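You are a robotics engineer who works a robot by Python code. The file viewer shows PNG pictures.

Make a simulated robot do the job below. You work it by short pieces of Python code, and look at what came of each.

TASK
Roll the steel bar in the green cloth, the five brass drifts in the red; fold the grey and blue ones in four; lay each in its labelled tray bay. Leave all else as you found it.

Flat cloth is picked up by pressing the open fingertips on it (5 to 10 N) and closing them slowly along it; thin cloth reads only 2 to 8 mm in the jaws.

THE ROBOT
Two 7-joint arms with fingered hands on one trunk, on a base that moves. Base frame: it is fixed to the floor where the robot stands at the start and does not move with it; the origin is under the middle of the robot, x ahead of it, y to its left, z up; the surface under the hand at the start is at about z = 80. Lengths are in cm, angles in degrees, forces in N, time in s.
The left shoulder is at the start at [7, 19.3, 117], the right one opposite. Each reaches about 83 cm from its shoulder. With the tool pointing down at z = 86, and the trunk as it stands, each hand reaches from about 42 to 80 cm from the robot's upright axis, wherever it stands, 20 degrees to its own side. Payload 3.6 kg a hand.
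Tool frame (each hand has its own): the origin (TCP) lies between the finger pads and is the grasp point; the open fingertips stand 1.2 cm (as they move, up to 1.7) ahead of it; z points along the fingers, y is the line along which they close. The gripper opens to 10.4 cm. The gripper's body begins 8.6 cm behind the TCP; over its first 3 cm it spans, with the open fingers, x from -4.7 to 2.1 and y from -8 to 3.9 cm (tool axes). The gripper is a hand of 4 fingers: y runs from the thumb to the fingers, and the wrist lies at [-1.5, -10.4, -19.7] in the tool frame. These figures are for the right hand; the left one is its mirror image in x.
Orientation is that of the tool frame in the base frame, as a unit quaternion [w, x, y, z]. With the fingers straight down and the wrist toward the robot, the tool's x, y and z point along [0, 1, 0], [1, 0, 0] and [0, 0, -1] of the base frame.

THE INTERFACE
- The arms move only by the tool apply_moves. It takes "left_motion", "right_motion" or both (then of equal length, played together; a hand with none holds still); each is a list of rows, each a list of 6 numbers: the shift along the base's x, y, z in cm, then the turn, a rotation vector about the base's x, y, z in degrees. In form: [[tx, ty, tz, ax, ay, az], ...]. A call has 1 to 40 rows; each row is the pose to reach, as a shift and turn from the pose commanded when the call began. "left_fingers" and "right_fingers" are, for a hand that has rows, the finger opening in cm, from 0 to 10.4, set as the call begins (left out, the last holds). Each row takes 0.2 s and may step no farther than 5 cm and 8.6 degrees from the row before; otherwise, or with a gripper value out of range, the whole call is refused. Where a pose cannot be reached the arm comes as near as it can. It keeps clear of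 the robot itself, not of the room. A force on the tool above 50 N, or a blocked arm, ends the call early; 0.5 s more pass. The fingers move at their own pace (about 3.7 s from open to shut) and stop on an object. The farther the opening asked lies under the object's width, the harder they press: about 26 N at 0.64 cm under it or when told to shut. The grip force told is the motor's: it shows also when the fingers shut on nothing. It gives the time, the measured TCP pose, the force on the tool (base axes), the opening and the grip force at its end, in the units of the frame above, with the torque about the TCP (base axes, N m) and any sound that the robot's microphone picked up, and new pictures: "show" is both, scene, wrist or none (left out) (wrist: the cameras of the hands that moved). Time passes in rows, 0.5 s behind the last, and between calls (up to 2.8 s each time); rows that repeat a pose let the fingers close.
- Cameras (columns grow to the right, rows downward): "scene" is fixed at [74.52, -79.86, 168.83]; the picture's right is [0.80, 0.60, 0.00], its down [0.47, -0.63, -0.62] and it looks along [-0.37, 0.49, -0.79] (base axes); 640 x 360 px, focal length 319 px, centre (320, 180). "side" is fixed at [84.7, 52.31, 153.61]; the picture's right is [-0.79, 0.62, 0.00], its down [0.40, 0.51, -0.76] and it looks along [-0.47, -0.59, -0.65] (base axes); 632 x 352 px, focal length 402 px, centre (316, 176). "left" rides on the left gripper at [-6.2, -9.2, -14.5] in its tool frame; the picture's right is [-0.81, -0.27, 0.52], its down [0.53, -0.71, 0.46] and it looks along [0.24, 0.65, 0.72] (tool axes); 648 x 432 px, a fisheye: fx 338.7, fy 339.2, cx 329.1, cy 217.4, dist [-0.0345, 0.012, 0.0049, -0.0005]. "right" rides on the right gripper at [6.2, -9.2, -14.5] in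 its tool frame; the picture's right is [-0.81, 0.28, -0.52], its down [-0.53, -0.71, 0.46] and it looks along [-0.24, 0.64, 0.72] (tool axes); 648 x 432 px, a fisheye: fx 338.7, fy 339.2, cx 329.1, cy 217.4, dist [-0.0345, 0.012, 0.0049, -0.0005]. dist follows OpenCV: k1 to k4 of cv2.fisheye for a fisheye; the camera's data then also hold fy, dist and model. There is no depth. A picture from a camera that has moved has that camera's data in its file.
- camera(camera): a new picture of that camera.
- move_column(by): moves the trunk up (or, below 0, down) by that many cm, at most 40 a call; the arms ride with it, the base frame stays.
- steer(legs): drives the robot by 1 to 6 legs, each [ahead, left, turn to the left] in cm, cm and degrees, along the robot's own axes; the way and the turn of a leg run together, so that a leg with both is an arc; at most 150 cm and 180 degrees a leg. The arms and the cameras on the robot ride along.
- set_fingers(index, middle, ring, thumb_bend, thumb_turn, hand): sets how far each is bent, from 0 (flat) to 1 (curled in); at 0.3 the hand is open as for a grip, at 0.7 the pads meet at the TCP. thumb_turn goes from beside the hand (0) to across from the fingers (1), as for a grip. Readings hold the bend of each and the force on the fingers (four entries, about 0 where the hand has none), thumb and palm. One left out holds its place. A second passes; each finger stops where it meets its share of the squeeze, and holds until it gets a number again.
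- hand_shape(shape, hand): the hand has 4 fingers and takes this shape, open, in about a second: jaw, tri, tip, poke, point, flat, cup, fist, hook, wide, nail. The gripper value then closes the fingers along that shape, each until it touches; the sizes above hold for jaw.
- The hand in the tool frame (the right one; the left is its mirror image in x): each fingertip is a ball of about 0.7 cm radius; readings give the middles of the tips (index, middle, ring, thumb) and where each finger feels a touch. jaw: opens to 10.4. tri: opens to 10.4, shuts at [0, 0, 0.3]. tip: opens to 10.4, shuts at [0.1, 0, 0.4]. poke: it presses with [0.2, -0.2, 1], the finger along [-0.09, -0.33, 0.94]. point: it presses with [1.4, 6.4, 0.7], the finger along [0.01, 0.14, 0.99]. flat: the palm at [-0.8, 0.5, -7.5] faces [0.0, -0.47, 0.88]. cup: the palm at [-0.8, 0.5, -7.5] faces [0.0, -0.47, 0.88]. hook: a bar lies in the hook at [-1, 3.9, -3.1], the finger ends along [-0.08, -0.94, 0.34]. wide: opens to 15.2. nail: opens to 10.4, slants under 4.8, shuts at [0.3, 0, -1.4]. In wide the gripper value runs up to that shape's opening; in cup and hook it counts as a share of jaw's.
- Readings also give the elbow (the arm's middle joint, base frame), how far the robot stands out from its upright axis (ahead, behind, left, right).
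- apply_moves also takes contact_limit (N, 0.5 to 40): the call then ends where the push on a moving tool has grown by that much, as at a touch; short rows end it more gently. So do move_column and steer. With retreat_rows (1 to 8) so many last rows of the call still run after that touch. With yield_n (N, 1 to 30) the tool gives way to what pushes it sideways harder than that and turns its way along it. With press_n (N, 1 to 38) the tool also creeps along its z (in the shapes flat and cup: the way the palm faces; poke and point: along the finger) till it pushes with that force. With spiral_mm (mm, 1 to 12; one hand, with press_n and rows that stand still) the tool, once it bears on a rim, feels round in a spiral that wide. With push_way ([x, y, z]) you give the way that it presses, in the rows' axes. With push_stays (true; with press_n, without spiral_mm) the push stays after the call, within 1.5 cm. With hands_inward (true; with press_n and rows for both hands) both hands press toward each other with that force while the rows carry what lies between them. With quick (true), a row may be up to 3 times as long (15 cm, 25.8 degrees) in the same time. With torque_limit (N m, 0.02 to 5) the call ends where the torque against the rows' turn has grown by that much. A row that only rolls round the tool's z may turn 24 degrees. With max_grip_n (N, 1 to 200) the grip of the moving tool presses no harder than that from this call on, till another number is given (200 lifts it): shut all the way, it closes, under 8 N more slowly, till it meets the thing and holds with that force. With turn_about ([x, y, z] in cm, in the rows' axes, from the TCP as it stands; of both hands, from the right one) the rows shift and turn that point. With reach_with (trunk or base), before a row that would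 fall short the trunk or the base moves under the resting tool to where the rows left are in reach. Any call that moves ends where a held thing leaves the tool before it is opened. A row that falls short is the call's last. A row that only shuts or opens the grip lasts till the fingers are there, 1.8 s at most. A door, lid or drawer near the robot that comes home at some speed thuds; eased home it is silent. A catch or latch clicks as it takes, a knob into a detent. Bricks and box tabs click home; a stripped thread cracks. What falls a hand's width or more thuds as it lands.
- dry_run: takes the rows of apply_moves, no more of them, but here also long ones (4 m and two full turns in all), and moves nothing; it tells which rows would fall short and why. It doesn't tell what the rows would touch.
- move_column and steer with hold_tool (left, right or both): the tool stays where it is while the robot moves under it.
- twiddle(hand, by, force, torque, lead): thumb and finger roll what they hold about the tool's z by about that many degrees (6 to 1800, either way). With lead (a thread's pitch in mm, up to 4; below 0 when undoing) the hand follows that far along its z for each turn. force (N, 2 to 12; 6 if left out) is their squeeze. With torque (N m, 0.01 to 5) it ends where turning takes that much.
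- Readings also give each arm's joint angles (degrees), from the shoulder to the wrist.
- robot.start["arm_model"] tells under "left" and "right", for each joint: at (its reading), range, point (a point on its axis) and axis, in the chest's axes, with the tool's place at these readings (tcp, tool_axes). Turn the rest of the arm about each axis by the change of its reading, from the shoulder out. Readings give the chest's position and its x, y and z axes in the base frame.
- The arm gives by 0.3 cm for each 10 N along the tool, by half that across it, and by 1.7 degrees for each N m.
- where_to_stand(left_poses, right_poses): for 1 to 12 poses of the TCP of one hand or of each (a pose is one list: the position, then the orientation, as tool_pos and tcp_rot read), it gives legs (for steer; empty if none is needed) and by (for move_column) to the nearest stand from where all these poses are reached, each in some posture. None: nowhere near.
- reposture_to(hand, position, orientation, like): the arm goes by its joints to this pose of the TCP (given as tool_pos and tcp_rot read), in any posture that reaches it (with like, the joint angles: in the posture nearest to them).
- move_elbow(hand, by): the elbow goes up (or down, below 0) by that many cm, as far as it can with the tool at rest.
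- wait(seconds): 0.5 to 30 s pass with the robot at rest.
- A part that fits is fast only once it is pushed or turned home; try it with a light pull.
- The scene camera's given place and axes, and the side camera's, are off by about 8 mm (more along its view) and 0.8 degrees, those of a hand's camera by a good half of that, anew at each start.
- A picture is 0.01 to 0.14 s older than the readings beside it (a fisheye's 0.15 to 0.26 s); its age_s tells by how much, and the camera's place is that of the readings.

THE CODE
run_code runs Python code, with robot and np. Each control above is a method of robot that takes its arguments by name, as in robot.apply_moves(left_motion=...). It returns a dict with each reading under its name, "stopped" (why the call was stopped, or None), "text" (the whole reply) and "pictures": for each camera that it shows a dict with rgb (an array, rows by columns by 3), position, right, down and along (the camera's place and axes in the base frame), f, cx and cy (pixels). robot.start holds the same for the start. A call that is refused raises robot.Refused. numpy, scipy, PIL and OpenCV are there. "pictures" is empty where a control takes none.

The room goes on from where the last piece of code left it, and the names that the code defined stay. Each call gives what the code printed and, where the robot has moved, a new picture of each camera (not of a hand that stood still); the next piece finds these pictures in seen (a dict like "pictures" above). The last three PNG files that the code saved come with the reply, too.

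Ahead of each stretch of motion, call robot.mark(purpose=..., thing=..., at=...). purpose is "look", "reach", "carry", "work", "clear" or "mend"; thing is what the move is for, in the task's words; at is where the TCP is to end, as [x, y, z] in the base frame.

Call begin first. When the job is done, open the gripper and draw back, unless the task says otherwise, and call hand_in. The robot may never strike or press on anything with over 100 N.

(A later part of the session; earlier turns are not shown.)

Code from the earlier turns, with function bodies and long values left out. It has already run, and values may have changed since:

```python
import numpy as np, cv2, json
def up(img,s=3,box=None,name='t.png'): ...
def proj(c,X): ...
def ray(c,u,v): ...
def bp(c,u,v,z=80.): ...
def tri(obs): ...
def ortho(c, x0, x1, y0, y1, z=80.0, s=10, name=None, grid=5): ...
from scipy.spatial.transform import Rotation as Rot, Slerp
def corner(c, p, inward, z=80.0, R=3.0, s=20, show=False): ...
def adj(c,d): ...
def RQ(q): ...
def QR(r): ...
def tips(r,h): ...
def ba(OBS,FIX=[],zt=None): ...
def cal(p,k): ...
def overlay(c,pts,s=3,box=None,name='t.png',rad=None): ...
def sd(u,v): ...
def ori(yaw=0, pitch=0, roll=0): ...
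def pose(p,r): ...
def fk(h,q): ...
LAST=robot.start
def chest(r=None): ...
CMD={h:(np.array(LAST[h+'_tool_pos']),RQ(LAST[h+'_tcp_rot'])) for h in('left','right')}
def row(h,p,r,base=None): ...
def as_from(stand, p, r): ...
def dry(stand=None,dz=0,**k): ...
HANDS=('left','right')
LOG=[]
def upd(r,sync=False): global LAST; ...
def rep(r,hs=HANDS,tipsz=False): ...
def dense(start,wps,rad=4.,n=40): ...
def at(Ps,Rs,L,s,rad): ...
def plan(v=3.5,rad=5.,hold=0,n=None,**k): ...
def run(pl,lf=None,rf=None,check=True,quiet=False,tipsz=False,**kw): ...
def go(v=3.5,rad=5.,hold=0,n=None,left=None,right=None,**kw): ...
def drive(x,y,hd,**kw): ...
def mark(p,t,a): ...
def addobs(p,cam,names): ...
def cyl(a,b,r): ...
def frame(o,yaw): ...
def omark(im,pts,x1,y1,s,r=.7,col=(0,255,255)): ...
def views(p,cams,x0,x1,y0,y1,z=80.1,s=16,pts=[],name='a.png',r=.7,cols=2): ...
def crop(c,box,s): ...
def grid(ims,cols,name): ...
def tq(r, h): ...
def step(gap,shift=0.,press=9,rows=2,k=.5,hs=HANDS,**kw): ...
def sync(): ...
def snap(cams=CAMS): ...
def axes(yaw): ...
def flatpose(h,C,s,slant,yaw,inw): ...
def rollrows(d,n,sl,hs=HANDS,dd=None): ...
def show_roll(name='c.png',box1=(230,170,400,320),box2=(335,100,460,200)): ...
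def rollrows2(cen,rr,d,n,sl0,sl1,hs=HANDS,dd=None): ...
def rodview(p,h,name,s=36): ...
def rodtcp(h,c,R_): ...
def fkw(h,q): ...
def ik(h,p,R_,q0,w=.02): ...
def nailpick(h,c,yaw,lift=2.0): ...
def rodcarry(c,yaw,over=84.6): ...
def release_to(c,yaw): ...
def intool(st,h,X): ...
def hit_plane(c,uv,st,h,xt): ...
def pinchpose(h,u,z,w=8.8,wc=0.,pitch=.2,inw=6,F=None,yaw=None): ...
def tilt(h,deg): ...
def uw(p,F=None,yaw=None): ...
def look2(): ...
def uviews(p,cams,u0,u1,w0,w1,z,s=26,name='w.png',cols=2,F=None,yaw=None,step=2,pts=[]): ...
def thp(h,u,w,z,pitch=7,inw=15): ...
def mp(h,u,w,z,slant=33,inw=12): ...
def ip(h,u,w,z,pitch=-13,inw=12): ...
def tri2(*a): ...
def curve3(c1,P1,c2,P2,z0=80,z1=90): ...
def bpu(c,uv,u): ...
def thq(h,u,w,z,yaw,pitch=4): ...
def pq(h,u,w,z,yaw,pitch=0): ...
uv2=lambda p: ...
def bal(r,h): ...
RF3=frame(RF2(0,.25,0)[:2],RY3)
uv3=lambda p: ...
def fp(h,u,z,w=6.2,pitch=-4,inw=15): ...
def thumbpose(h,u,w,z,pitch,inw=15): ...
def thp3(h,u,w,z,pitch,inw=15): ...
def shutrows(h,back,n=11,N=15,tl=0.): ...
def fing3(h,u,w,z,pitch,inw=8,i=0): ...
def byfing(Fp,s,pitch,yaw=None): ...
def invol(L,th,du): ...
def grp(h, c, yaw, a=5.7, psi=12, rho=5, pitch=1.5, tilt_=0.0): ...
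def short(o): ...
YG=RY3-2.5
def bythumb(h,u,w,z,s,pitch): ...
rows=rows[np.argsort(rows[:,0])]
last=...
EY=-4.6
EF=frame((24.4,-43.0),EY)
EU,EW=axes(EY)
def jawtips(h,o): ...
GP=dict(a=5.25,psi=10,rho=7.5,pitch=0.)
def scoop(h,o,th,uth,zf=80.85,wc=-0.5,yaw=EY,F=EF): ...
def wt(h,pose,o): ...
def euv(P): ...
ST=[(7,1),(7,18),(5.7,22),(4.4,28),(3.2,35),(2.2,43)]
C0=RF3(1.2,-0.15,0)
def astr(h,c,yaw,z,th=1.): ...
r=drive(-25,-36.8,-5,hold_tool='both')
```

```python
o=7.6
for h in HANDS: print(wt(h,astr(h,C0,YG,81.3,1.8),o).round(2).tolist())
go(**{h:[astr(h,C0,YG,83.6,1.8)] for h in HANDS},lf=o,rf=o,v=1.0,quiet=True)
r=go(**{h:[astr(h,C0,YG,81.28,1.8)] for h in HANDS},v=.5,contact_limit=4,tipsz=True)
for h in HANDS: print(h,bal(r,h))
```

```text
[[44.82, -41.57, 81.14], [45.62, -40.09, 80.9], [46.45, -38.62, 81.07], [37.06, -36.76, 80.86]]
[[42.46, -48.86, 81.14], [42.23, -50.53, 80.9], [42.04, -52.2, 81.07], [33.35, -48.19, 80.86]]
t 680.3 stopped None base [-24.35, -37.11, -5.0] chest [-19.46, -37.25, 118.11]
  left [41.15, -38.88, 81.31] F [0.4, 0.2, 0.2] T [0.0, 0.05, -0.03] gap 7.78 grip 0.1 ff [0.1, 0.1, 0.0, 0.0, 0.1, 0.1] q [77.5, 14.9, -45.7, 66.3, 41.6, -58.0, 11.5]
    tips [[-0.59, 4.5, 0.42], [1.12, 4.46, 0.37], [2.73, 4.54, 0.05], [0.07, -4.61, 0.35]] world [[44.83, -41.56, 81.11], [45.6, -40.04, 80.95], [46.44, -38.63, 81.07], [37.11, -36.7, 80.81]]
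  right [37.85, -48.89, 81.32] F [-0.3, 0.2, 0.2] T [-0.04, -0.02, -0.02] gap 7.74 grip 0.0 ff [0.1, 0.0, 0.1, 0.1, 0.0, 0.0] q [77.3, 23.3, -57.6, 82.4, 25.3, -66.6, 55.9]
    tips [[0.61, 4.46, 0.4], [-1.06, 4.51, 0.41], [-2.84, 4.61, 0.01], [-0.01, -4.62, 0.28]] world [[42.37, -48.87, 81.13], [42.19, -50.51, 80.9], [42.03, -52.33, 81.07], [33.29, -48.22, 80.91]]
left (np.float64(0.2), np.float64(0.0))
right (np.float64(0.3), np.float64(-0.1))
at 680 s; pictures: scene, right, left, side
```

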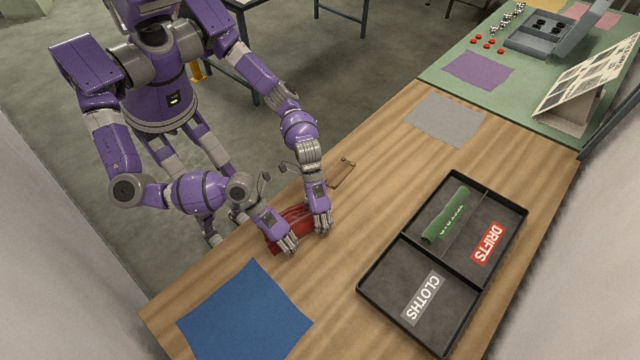

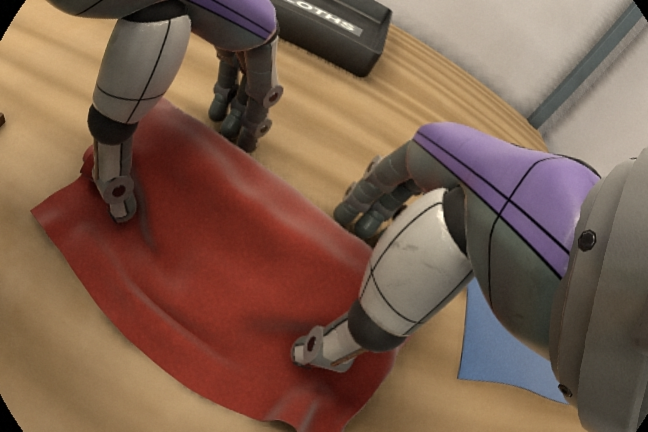

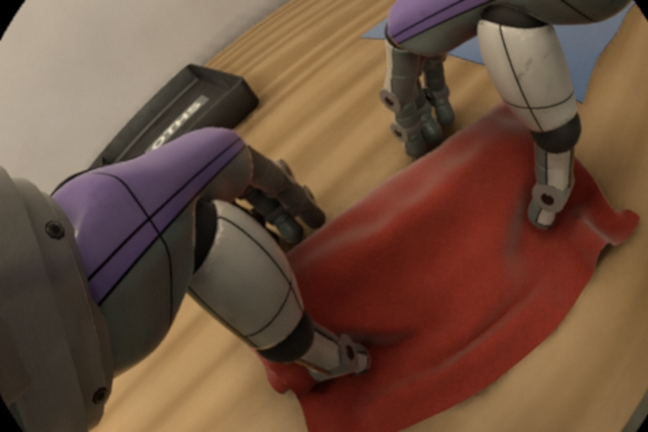

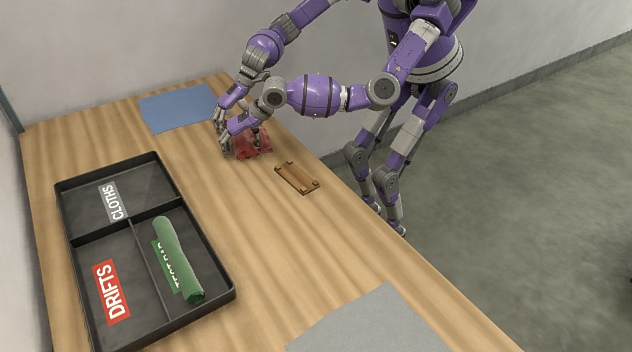

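```python
C1=EF(5.8,1.6,0)
mark('carry','red roll of drifts',astr('right',C1,EY,81.22)[0])
N=16
pl={h:[] for h in HANDS}
for i in range(1,N+1):
    f=i/N;f=f*f*(3-2*f)*.5+f*.5
    for h in HANDS: pl[h].append(astr(h,C0+(C1-C0)*f,YG+(EY-YG)*f,81.23,1.8))
r=run(pl,tipsz=True)
for h in HANDS: print(h,bal(r,h),euv(tips(r,h)).tolist())
print(r['right_elbow'])
p=snap()
uviews(p,['left','right','scene','side'],-8,12,-13,16,80.05,s=26,name='w.png',F=EF,yaw=EY)
```

```text
t 683.9 stopped None base [-24.35, -37.11, -5.0] chest [-19.45, -37.26, 118.08]
  left [30.79, -36.64, 81.28] F [2.0, -0.7, 1.9] T [0.01, 0.02, -0.03] gap 7.6 grip 0.0 ff [0.0, 0.1, 0.1, 0.0, 0.1, 0.1] q [61.2, 24.6, -45.1, 101.9, 22.1, -72.6, 41.1]
    tips [[-0.64, 4.55, 0.33], [1.12, 4.58, 0.4], [2.73, 4.54, 0.05], [0.0, -4.65, 0.3]] world [[35.03, -38.44, 81.19], [35.51, -36.77, 80.91], [35.88, -35.17, 81.06], [26.29, -35.5, 80.82]]
  right [29.88, -47.13, 81.37] F [1.9, -0.4, 3.8] T [-0.04, 0.04, -0.02] gap 6.08 grip 1.1 ff [0.0, 0.0, 0.0, 0.1, 1.4, 0.1] q [71.7, 32.9, -60.0, 102.2, 28.6, -66.6, 52.1]
    tips [[0.64, 4.0, 0.35], [-1.13, 3.73, 0.41], [-2.66, 3.3, 0.06], [0.01, -3.56, 0.38]] world [[33.81, -46.09, 81.23], [33.71, -47.85, 80.94], [33.42, -49.45, 81.09], [26.34, -47.4, 80.88]]
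left (np.float64(0.8), np.float64(1.1)) [[10.23, 5.39, 81.19], [10.57, 7.1, 80.91], [10.81, 8.72, 81.06], [1.29, 7.62, 80.82]]
right (np.float64(3.1), np.float64(0.7)) [[9.63, -2.32, 81.23], [9.67, -4.09, 80.94], [9.51, -5.7, 81.09], [2.29, -4.23, 80.88]]
[-0.5, -73.1, 98.3]
at 684 s; pictures: scene, right, left, side, w.png
```

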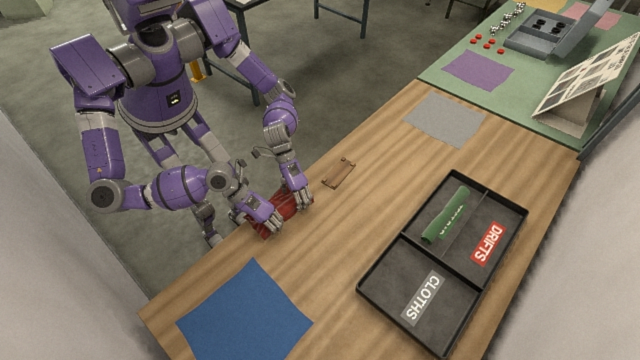

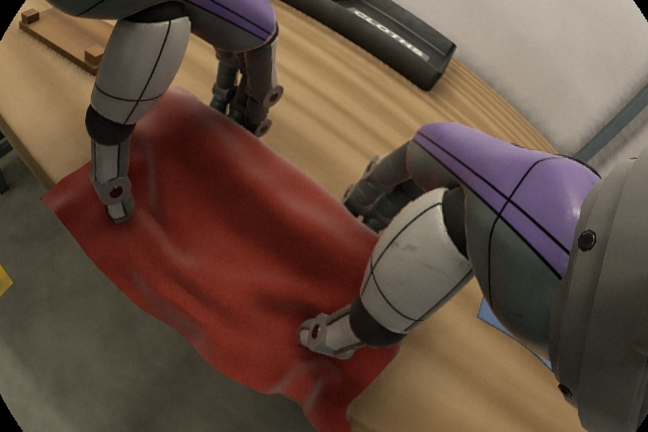

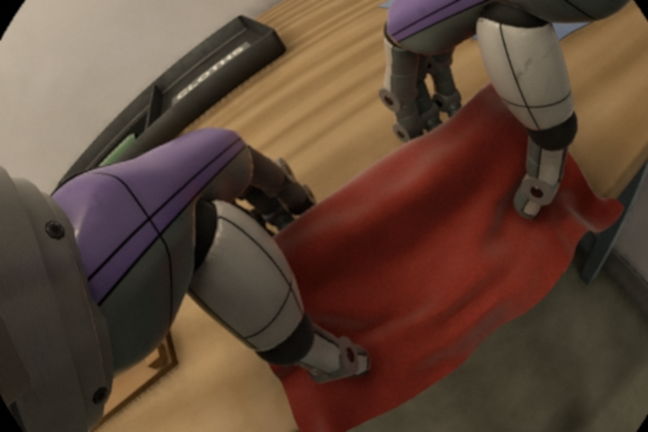

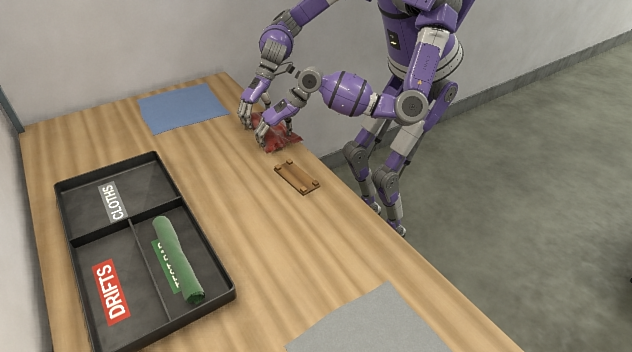

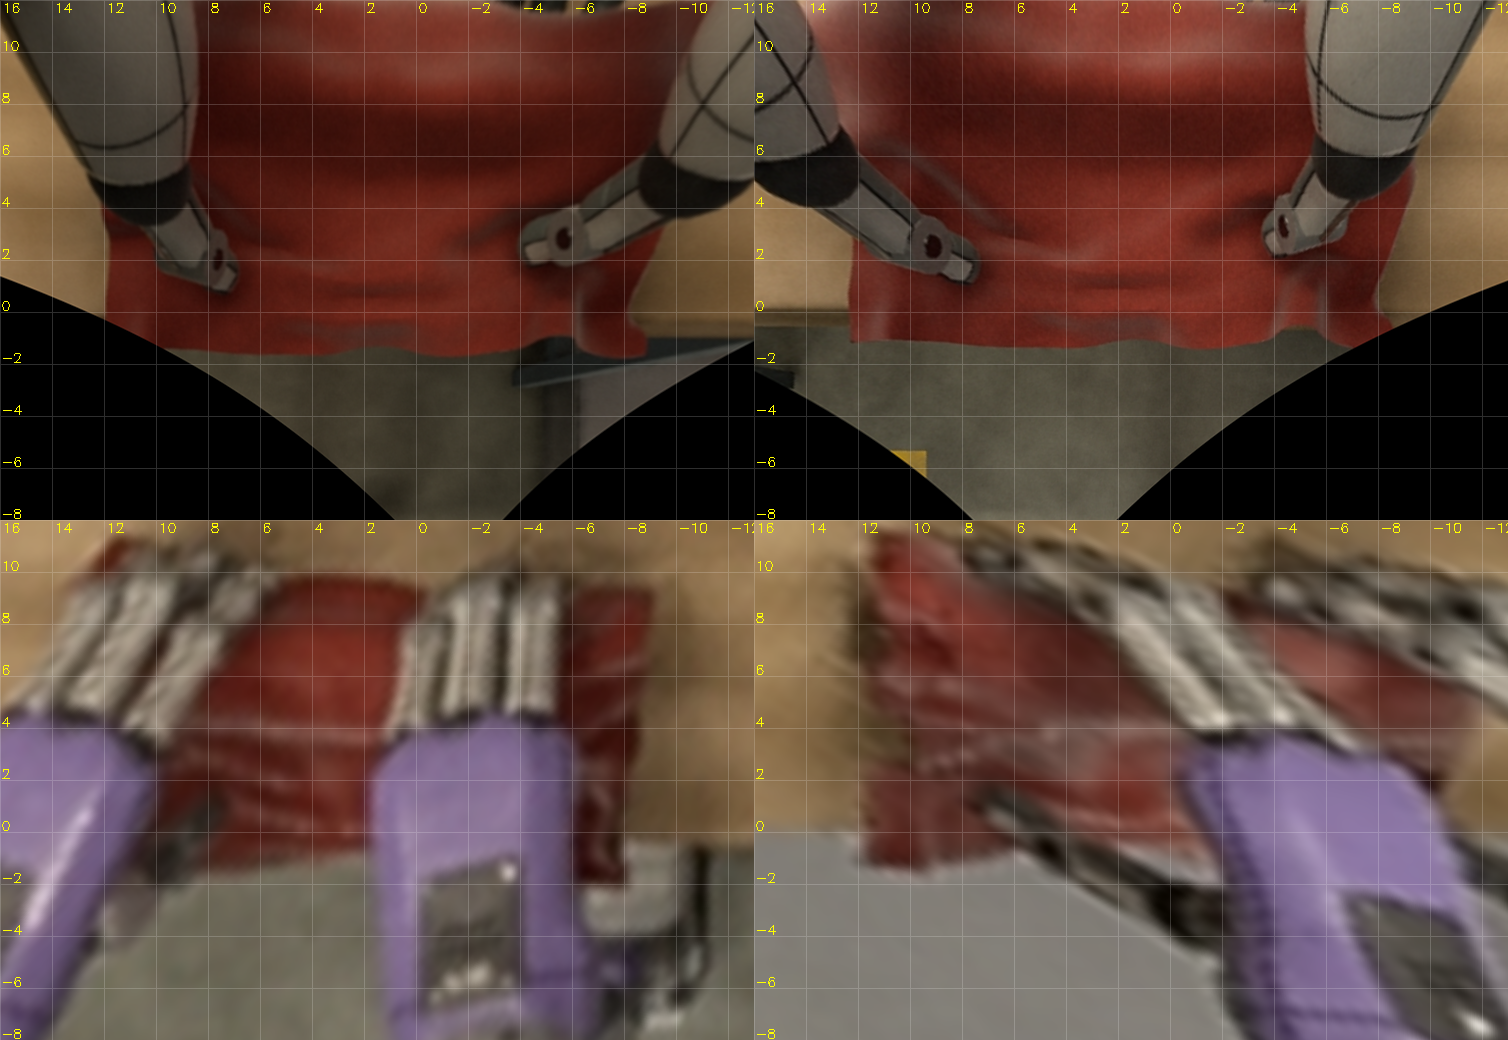

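```python
EF0=EF;o_=EF0(-.14,0,0);EY=-5.3;EF=frame(o_[:2],EY);EU,EW=axes(EY)
WC=1.65
def sc(o,th,u,zf=80.87): return {h:scoop(h,o,th,u,zf,wc=WC,yaw=EY,F=EF) for h in HANDS}
t=sc(7.0,0.6,-1.0)
mark('carry','red roll of drifts',t['right'][0])
r=go(**{h:[t[h]] for h in HANDS},lf=7.0,rf=7.0,v=.5,hold=1)
for h in HANDS: print(h,bal(r,h),euv(tips(r,h)).tolist())
p=snap()
uviews(p,['left','right','scene','side'],-8,12,-13,16,80.05,s=26,name='w.png',F=EF,yaw=EY)
```

```text
t 686.4 stopped stopped in row 6 (right hand): the held thing left the tool; the commanded pose is now the measured one base [-24.35, -37.11, -5.0] chest [-19.44, -37.26, 118.08]
  left [28.93, -36.48, 81.54] F [2.2, -0.7, 1.9] T [0.01, 0.01, 0.0] gap 4.64 grip 0.6 ff [0.5, 0.0, 0.0, 0.1, 0.0, 0.0] q [59.2, 26.0, -44.7, 106.3, 22.0, -74.4, 42.4]
  right [27.88, -46.94, 81.4] F [1.0, 0.7, 1.1] T [-0.03, -0.09, -0.02] gap 7.09 grip 0.0 ff [0.0, 0.0, 0.1, 0.0, 0.1, 0.0] q [69.9, 34.3, -59.6, 106.5, 28.0, -68.8, 54.2]
left (np.float64(0.5), np.float64(1.4)) [[7.07, 5.68, 81.28], [7.2, 7.47, 81.18], [6.95, 9.22, 81.23], [1.13, 7.33, 81.16]]
right (np.float64(0.0), np.float64(1.1)) [[8.01, -2.15, 81.13], [8.32, -3.93, 80.9], [8.5, -5.53, 81.11], [-0.25, -4.27, 80.98]]
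at 687 s; pictures: scene, right, left, side, w.png
```

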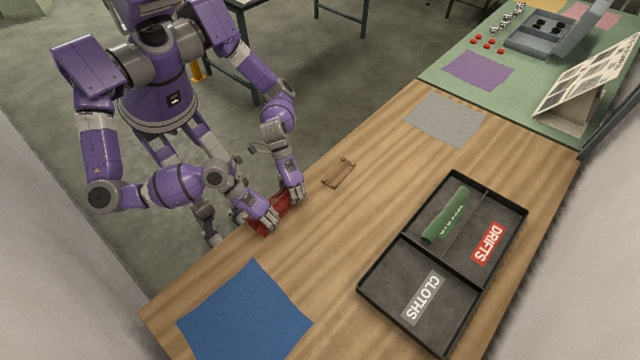

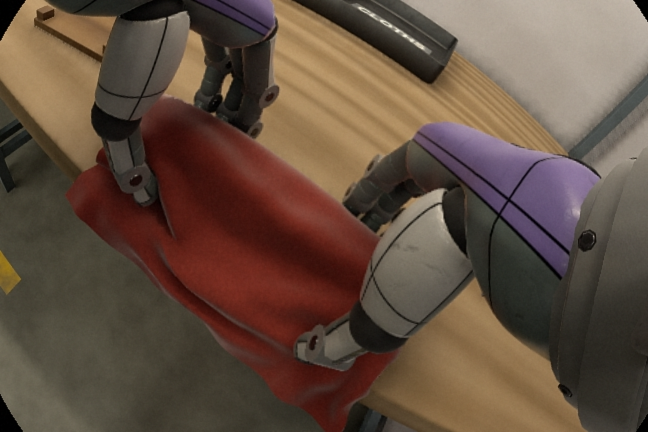

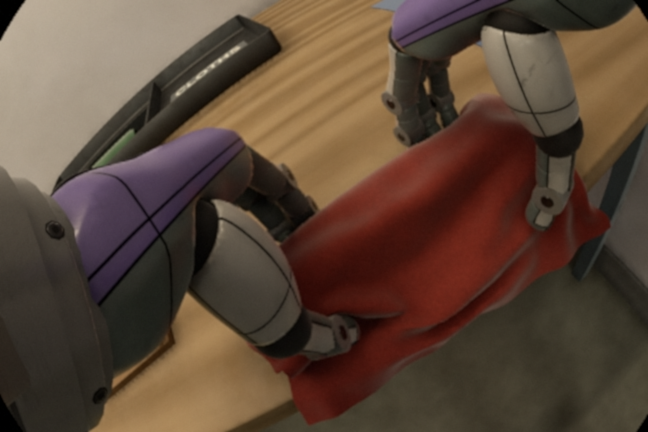

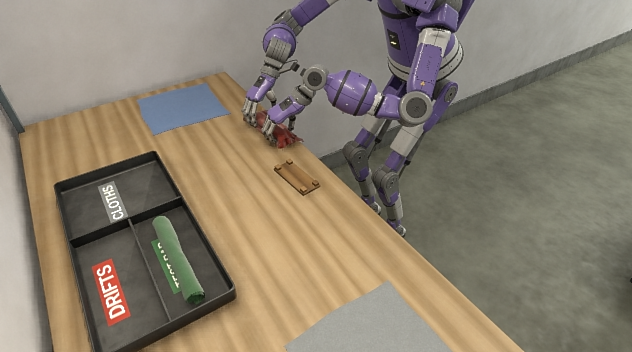

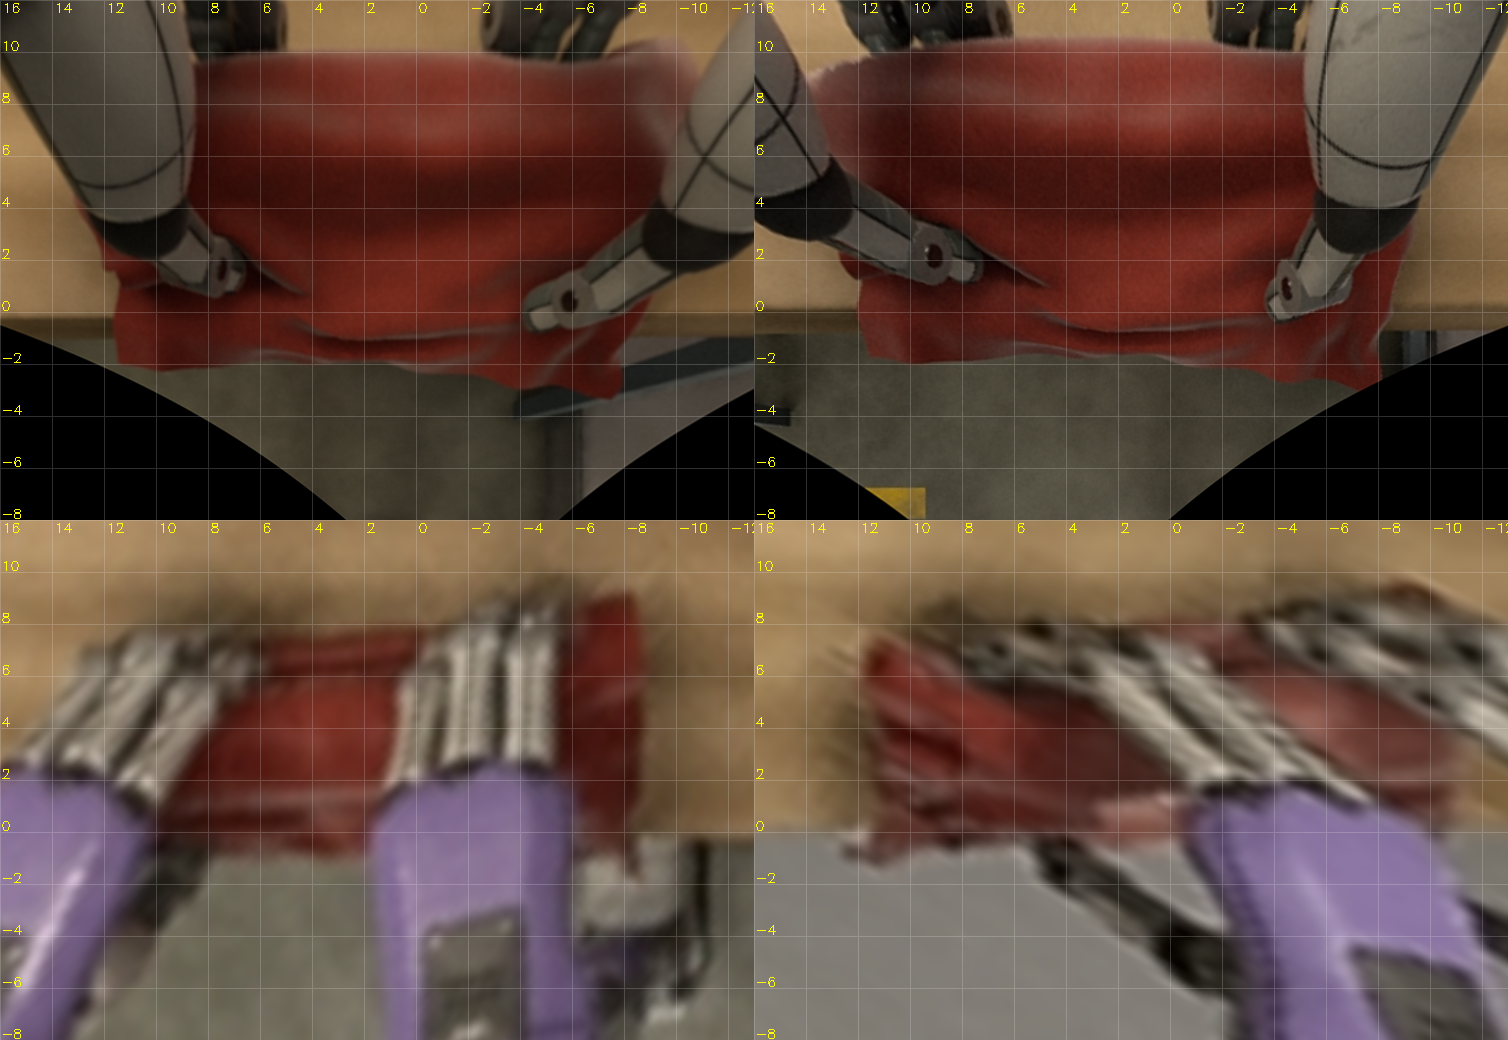

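```python
print(LAST['text'])
p=snap()
grid([crop(p['left'],(220,60,648,432),2.2),crop(p['right'],(20,60,448,432),2.2)],2,'c.png')
grid([crop(p['side'],(225,95,315,165),10),crop(p['scene'],(235,175,325,250),10)],2,'d.png')
```

```text
time: 686.4
left_tool_pos: [28.93, -36.48, 81.54]
left_tcp_rot: [0.052, 0.791, 0.609, -0.043]
left_contact_force: [2.2, -0.7, 1.9]
left_torque: [0.01, 0.01, 0.0]
left_finger_gap: 4.64
left_finger_force: 0.6
left_shape: jaw
left_bend: [0.51, 0.53, 0.56, 0.53, 1.0]
left_finger forces: [0.5, 0.0, 0.0, 0.1, 0.0, 0.0]
left_fingertips: [[-0.67, 3.17, 0.45], [1.12, 3.01, 0.31], [2.78, 2.47, 0.02], [-0.03, -2.96, 0.3]]
left_touch: [[-0.78, 2.52, 0.74], -, -, -]
left_joint angles: [59.2, 26.0, -44.7, 106.3, 22.0, -74.4, 42.4]
left_elbow: [1.7, -7.9, 93.5]
right_tool_pos: [27.88, -46.94, 81.4]
right_tcp_rot: [-0.044, 0.675, 0.735, 0.052]
right_contact_force: [1.0, 0.7, 1.1]
right_torque: [-0.03, -0.09, -0.02]
right_finger_gap: 7.09
right_finger_force: 0.0
right_shape: jaw
right_bend: [0.42, 0.43, 0.43, 0.43, 0.99]
right_finger forces: [0.0, 0.0, 0.1, 0.0, 0.1, 0.0]
right_fingertips: [[0.66, 4.23, 0.44], [-1.16, 4.22, 0.42], [-2.72, 4.12, -0.01], [0.03, -4.28, 0.35]]
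right_joint angles: [69.9, 34.3, -59.6, 106.5, 28.0, -68.8, 54.2]
right_elbow: [-1.4, -73.7, 97.9]
left joints allow a turn about the tool's z of: [190.0, -70.0]
right joints allow a turn about the tool's z of: [70.0, -190.0]
trunk travel left (down, up): [-40.5, 13.2]
robot x, y, heading: [-24.35, -37.11, -5.0]
stands out: [60.0, 26.0, 38.0, 42.0]
chest position: [-19.44, -37.26, 118.08]
chest axes: [[0.8807, -0.0755, -0.4677], [0.0854, 0.9963, 0.0], [0.4659, -0.0399, 0.8839]]
stops so far: 2
stopped in row 6 (right hand): the held thing left the tool; the commanded pose is now the measured one
at 687 s; pictures: c.png, d.png
```

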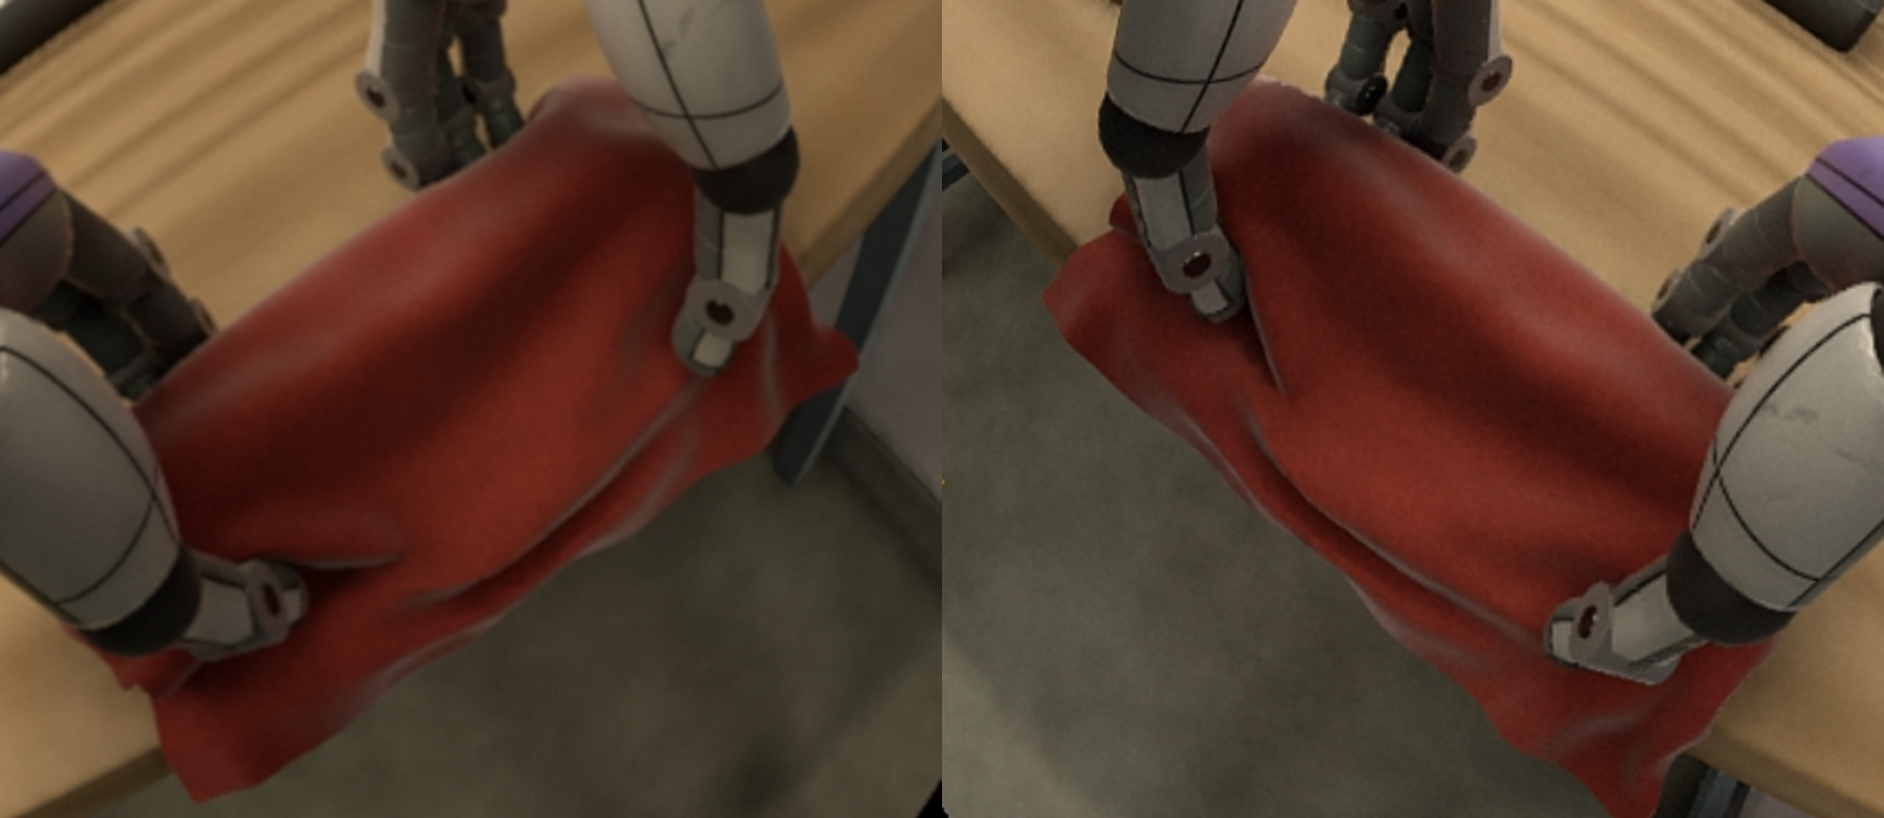

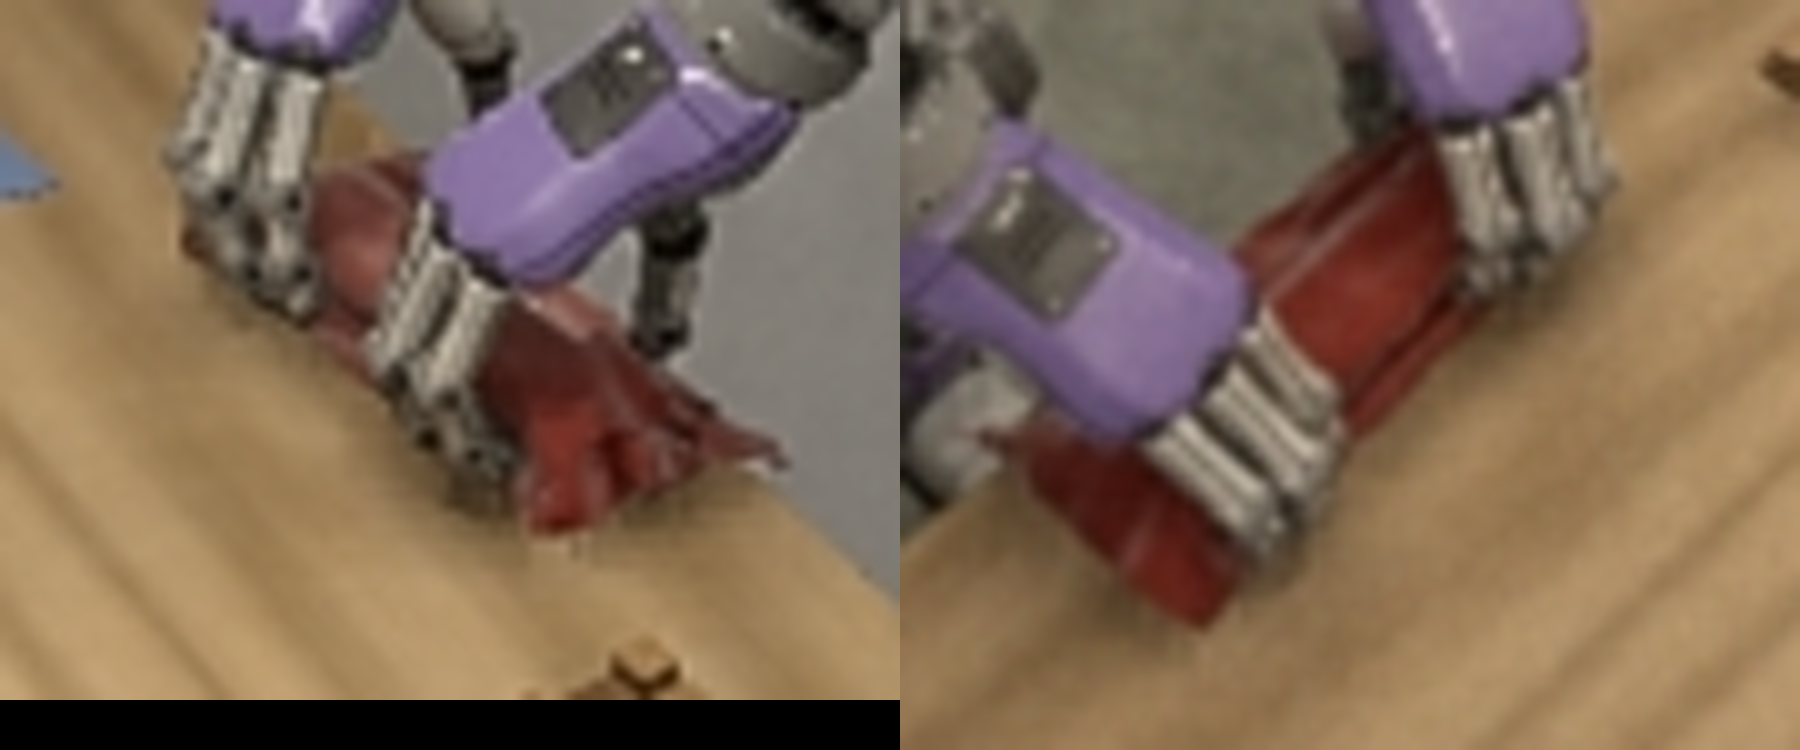

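```python
t=sc(7.0,1.6,-0.85,80.88)
r=go(**{h:[t[h]] for h in HANDS},lf=7.0,n=5,hold=1)
for h in HANDS: print(h,bal(r,h),euv(tips(r,h)).tolist(),r.get(h+'_touch'))
p=snap()
uviews(p,['left','right','scene','side'],-8,12,-13,16,80.05,s=26,name='w.png',F=EF,yaw=EY)
```

```text
t 688.2 stopped None base [-24.35, -37.11, -5.0] chest [-19.44, -37.25, 118.08]
  left [28.37, -36.44, 81.44] F [2.9, -0.2, 3.8] T [-0.02, -0.03, 0.0] gap 4.72 grip 1.0 ff [0.4, 0.1, 0.0, 0.0, 0.1, 0.0] q [58.6, 26.4, -44.9, 107.3, 21.8, -74.6, 42.4]
  right [27.33, -46.88, 81.33] F [1.6, 0.1, 2.2] T [-0.01, -0.14, -0.03] gap 6.95 grip 0.0 ff [0.0, 0.0, 0.1, 0.0, 0.0, 0.0] q [69.0, 34.7, -59.8, 108.1, 26.3, -69.2, 55.2]
left (np.float64(0.7), np.float64(3.1)) [[6.49, 5.64, 81.17], [6.65, 7.44, 81.08], [6.4, 9.19, 81.14], [0.57, 7.34, 81.06]] [[-0.69, 2.73, 0.66], None, None, None]
right (np.float64(-0.0), np.float64(2.2)) [[7.43, -2.24, 81.09], [7.76, -3.85, 80.86], [7.95, -5.53, 81.11], [-0.8, -4.26, 80.86]] None
at 689 s; pictures: scene, right, left, side, w.png
```

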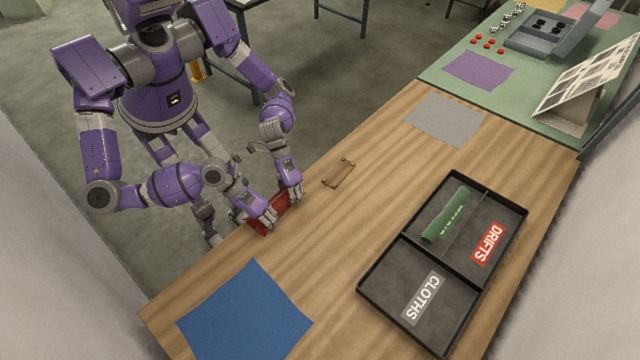

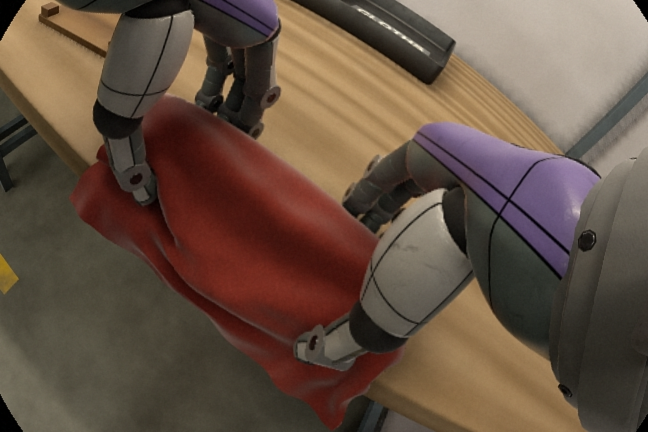

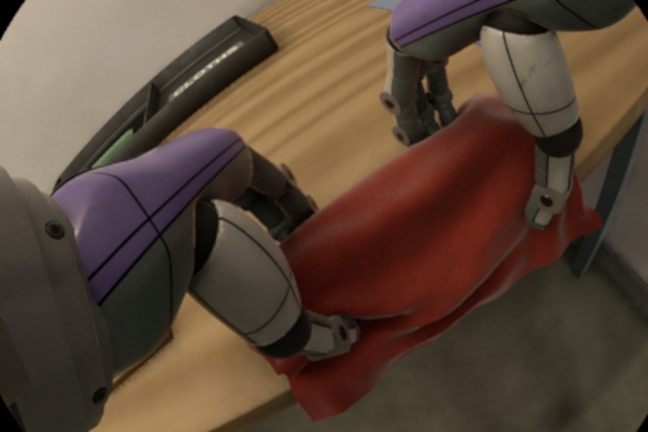

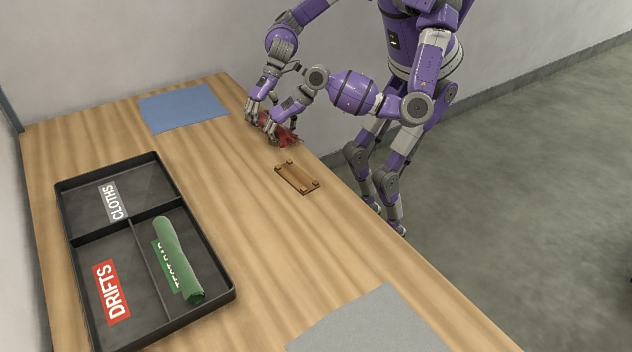

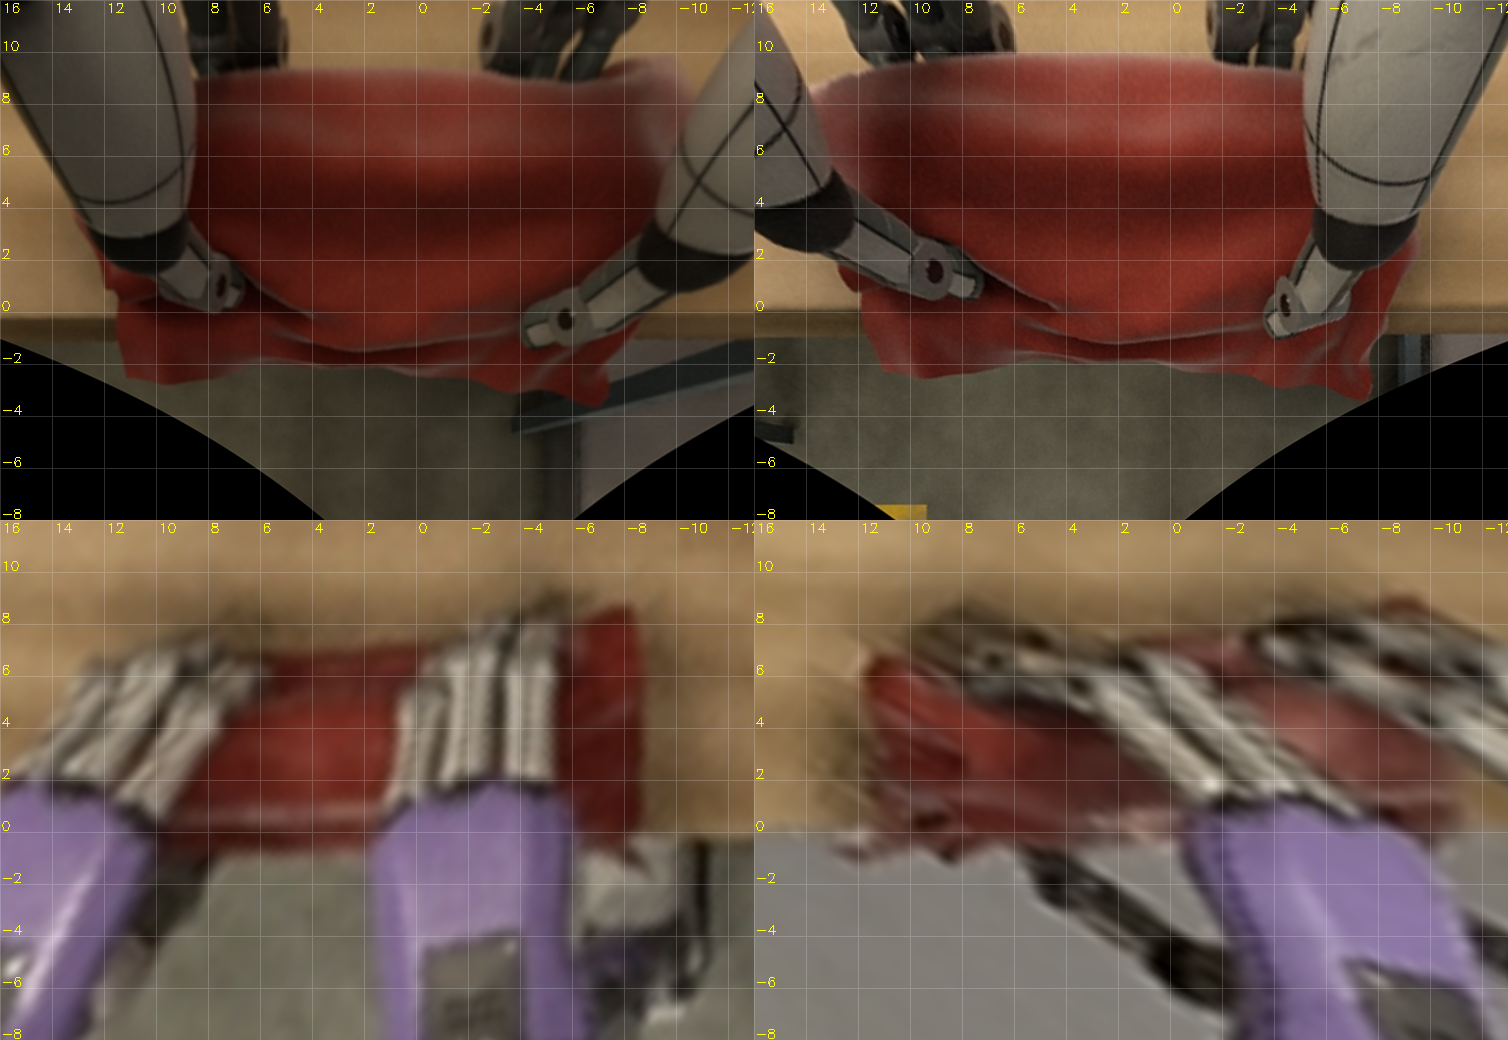

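```python
GP0=dict(GP);GP.update(a=4.35,psi=3,rho=15)
WC=1.45
t=sc(7.4,1.0,-1.0,80.9)
cam={h:t[h][0]+t[h][1].apply([6.2*(1 if h=='right' else -1),-9.2,-14.5]) for h in HANDS}
print('cam',np.linalg.norm(cam['left']-cam['right']))
for h in HANDS: print(h,euv(wt(h,t[h],7.4)).tolist())
from scipy.spatial.transform import Slerp
def mix(a,b,f,dz=0):
    return a[0]+(b[0]-a[0])*f+np.array([0,0,dz]),Slerp([0,1],Rot.concatenate([a[1],b[1]]))(f)
pl={}
for h in HANDS:
    a=CMD[h];pl[h]=[mix(a,t[h],f,dz) for f,dz in[(0,.1),(0,.2),(0,.3),(0,.5),(.1,.8),(.3,1.),(.55,1.),(.8,.8),(1,.4),(1,0),(1,0)]]
mark('reach','red roll of drifts',t['right'][0])
r=run(pl,lf=7.4,rf=7.4)
for h in HANDS: print(h,bal(r,h),euv(tips(r,h)).tolist(),r.get(h+'_touch'))
print(r['right_elbow'])
p=snap()
uviews(p,['left','right','scene','side'],-8,12,-13,16,80.05,s=26,name='w.png',F=EF,yaw=EY)
```

```text
cam 5.197382004584865
left [[7.87, 4.89, 81.42], [7.97, 6.52, 80.96], [8.11, 8.21, 80.9], [-1.0, 5.96, 81.19]]
right [[7.87, -1.99, 81.42], [7.97, -3.62, 80.96], [8.11, -5.31, 80.9], [-1.0, -3.06, 81.19]]
t 690.9 stopped None base [-24.35, -37.11, -5.0] chest [-19.46, -37.26, 118.08]
  left [28.22, -37.58, 81.53] F [0.3, 0.0, 0.3] T [0.01, 0.07, -0.02] gap 7.42 grip 0.1 ff [0.1, 0.0, 0.0, 0.0, 0.0, 0.1] q [55.5, 24.5, -41.3, 107.4, 21.3, -73.3, 48.8]
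  right [27.44, -46.21, 81.52] F [-0.6, -0.1, 0.9] T [-0.04, -0.07, -0.01] gap 7.38 grip 0.1 ff [0.0, 0.0, 0.2, 0.0, 0.1, 0.0] q [65.7, 34.2, -56.0, 108.3, 25.8, -68.0, 62.3]
left (np.float64(0.5), np.float64(-0.2)) [[7.83, 4.84, 81.41], [7.91, 6.44, 80.93], [8.0, 8.09, 80.78], [-1.06, 5.93, 81.19]] None
right (np.float64(0.2), np.float64(0.7)) [[7.92, -1.96, 81.38], [7.96, -3.61, 80.92], [8.06, -5.37, 80.92], [-1.07, -3.12, 81.22]] None
[-2.8, -73.6, 96.7]
at 691 s; pictures: scene, right, left, side, w.png
```

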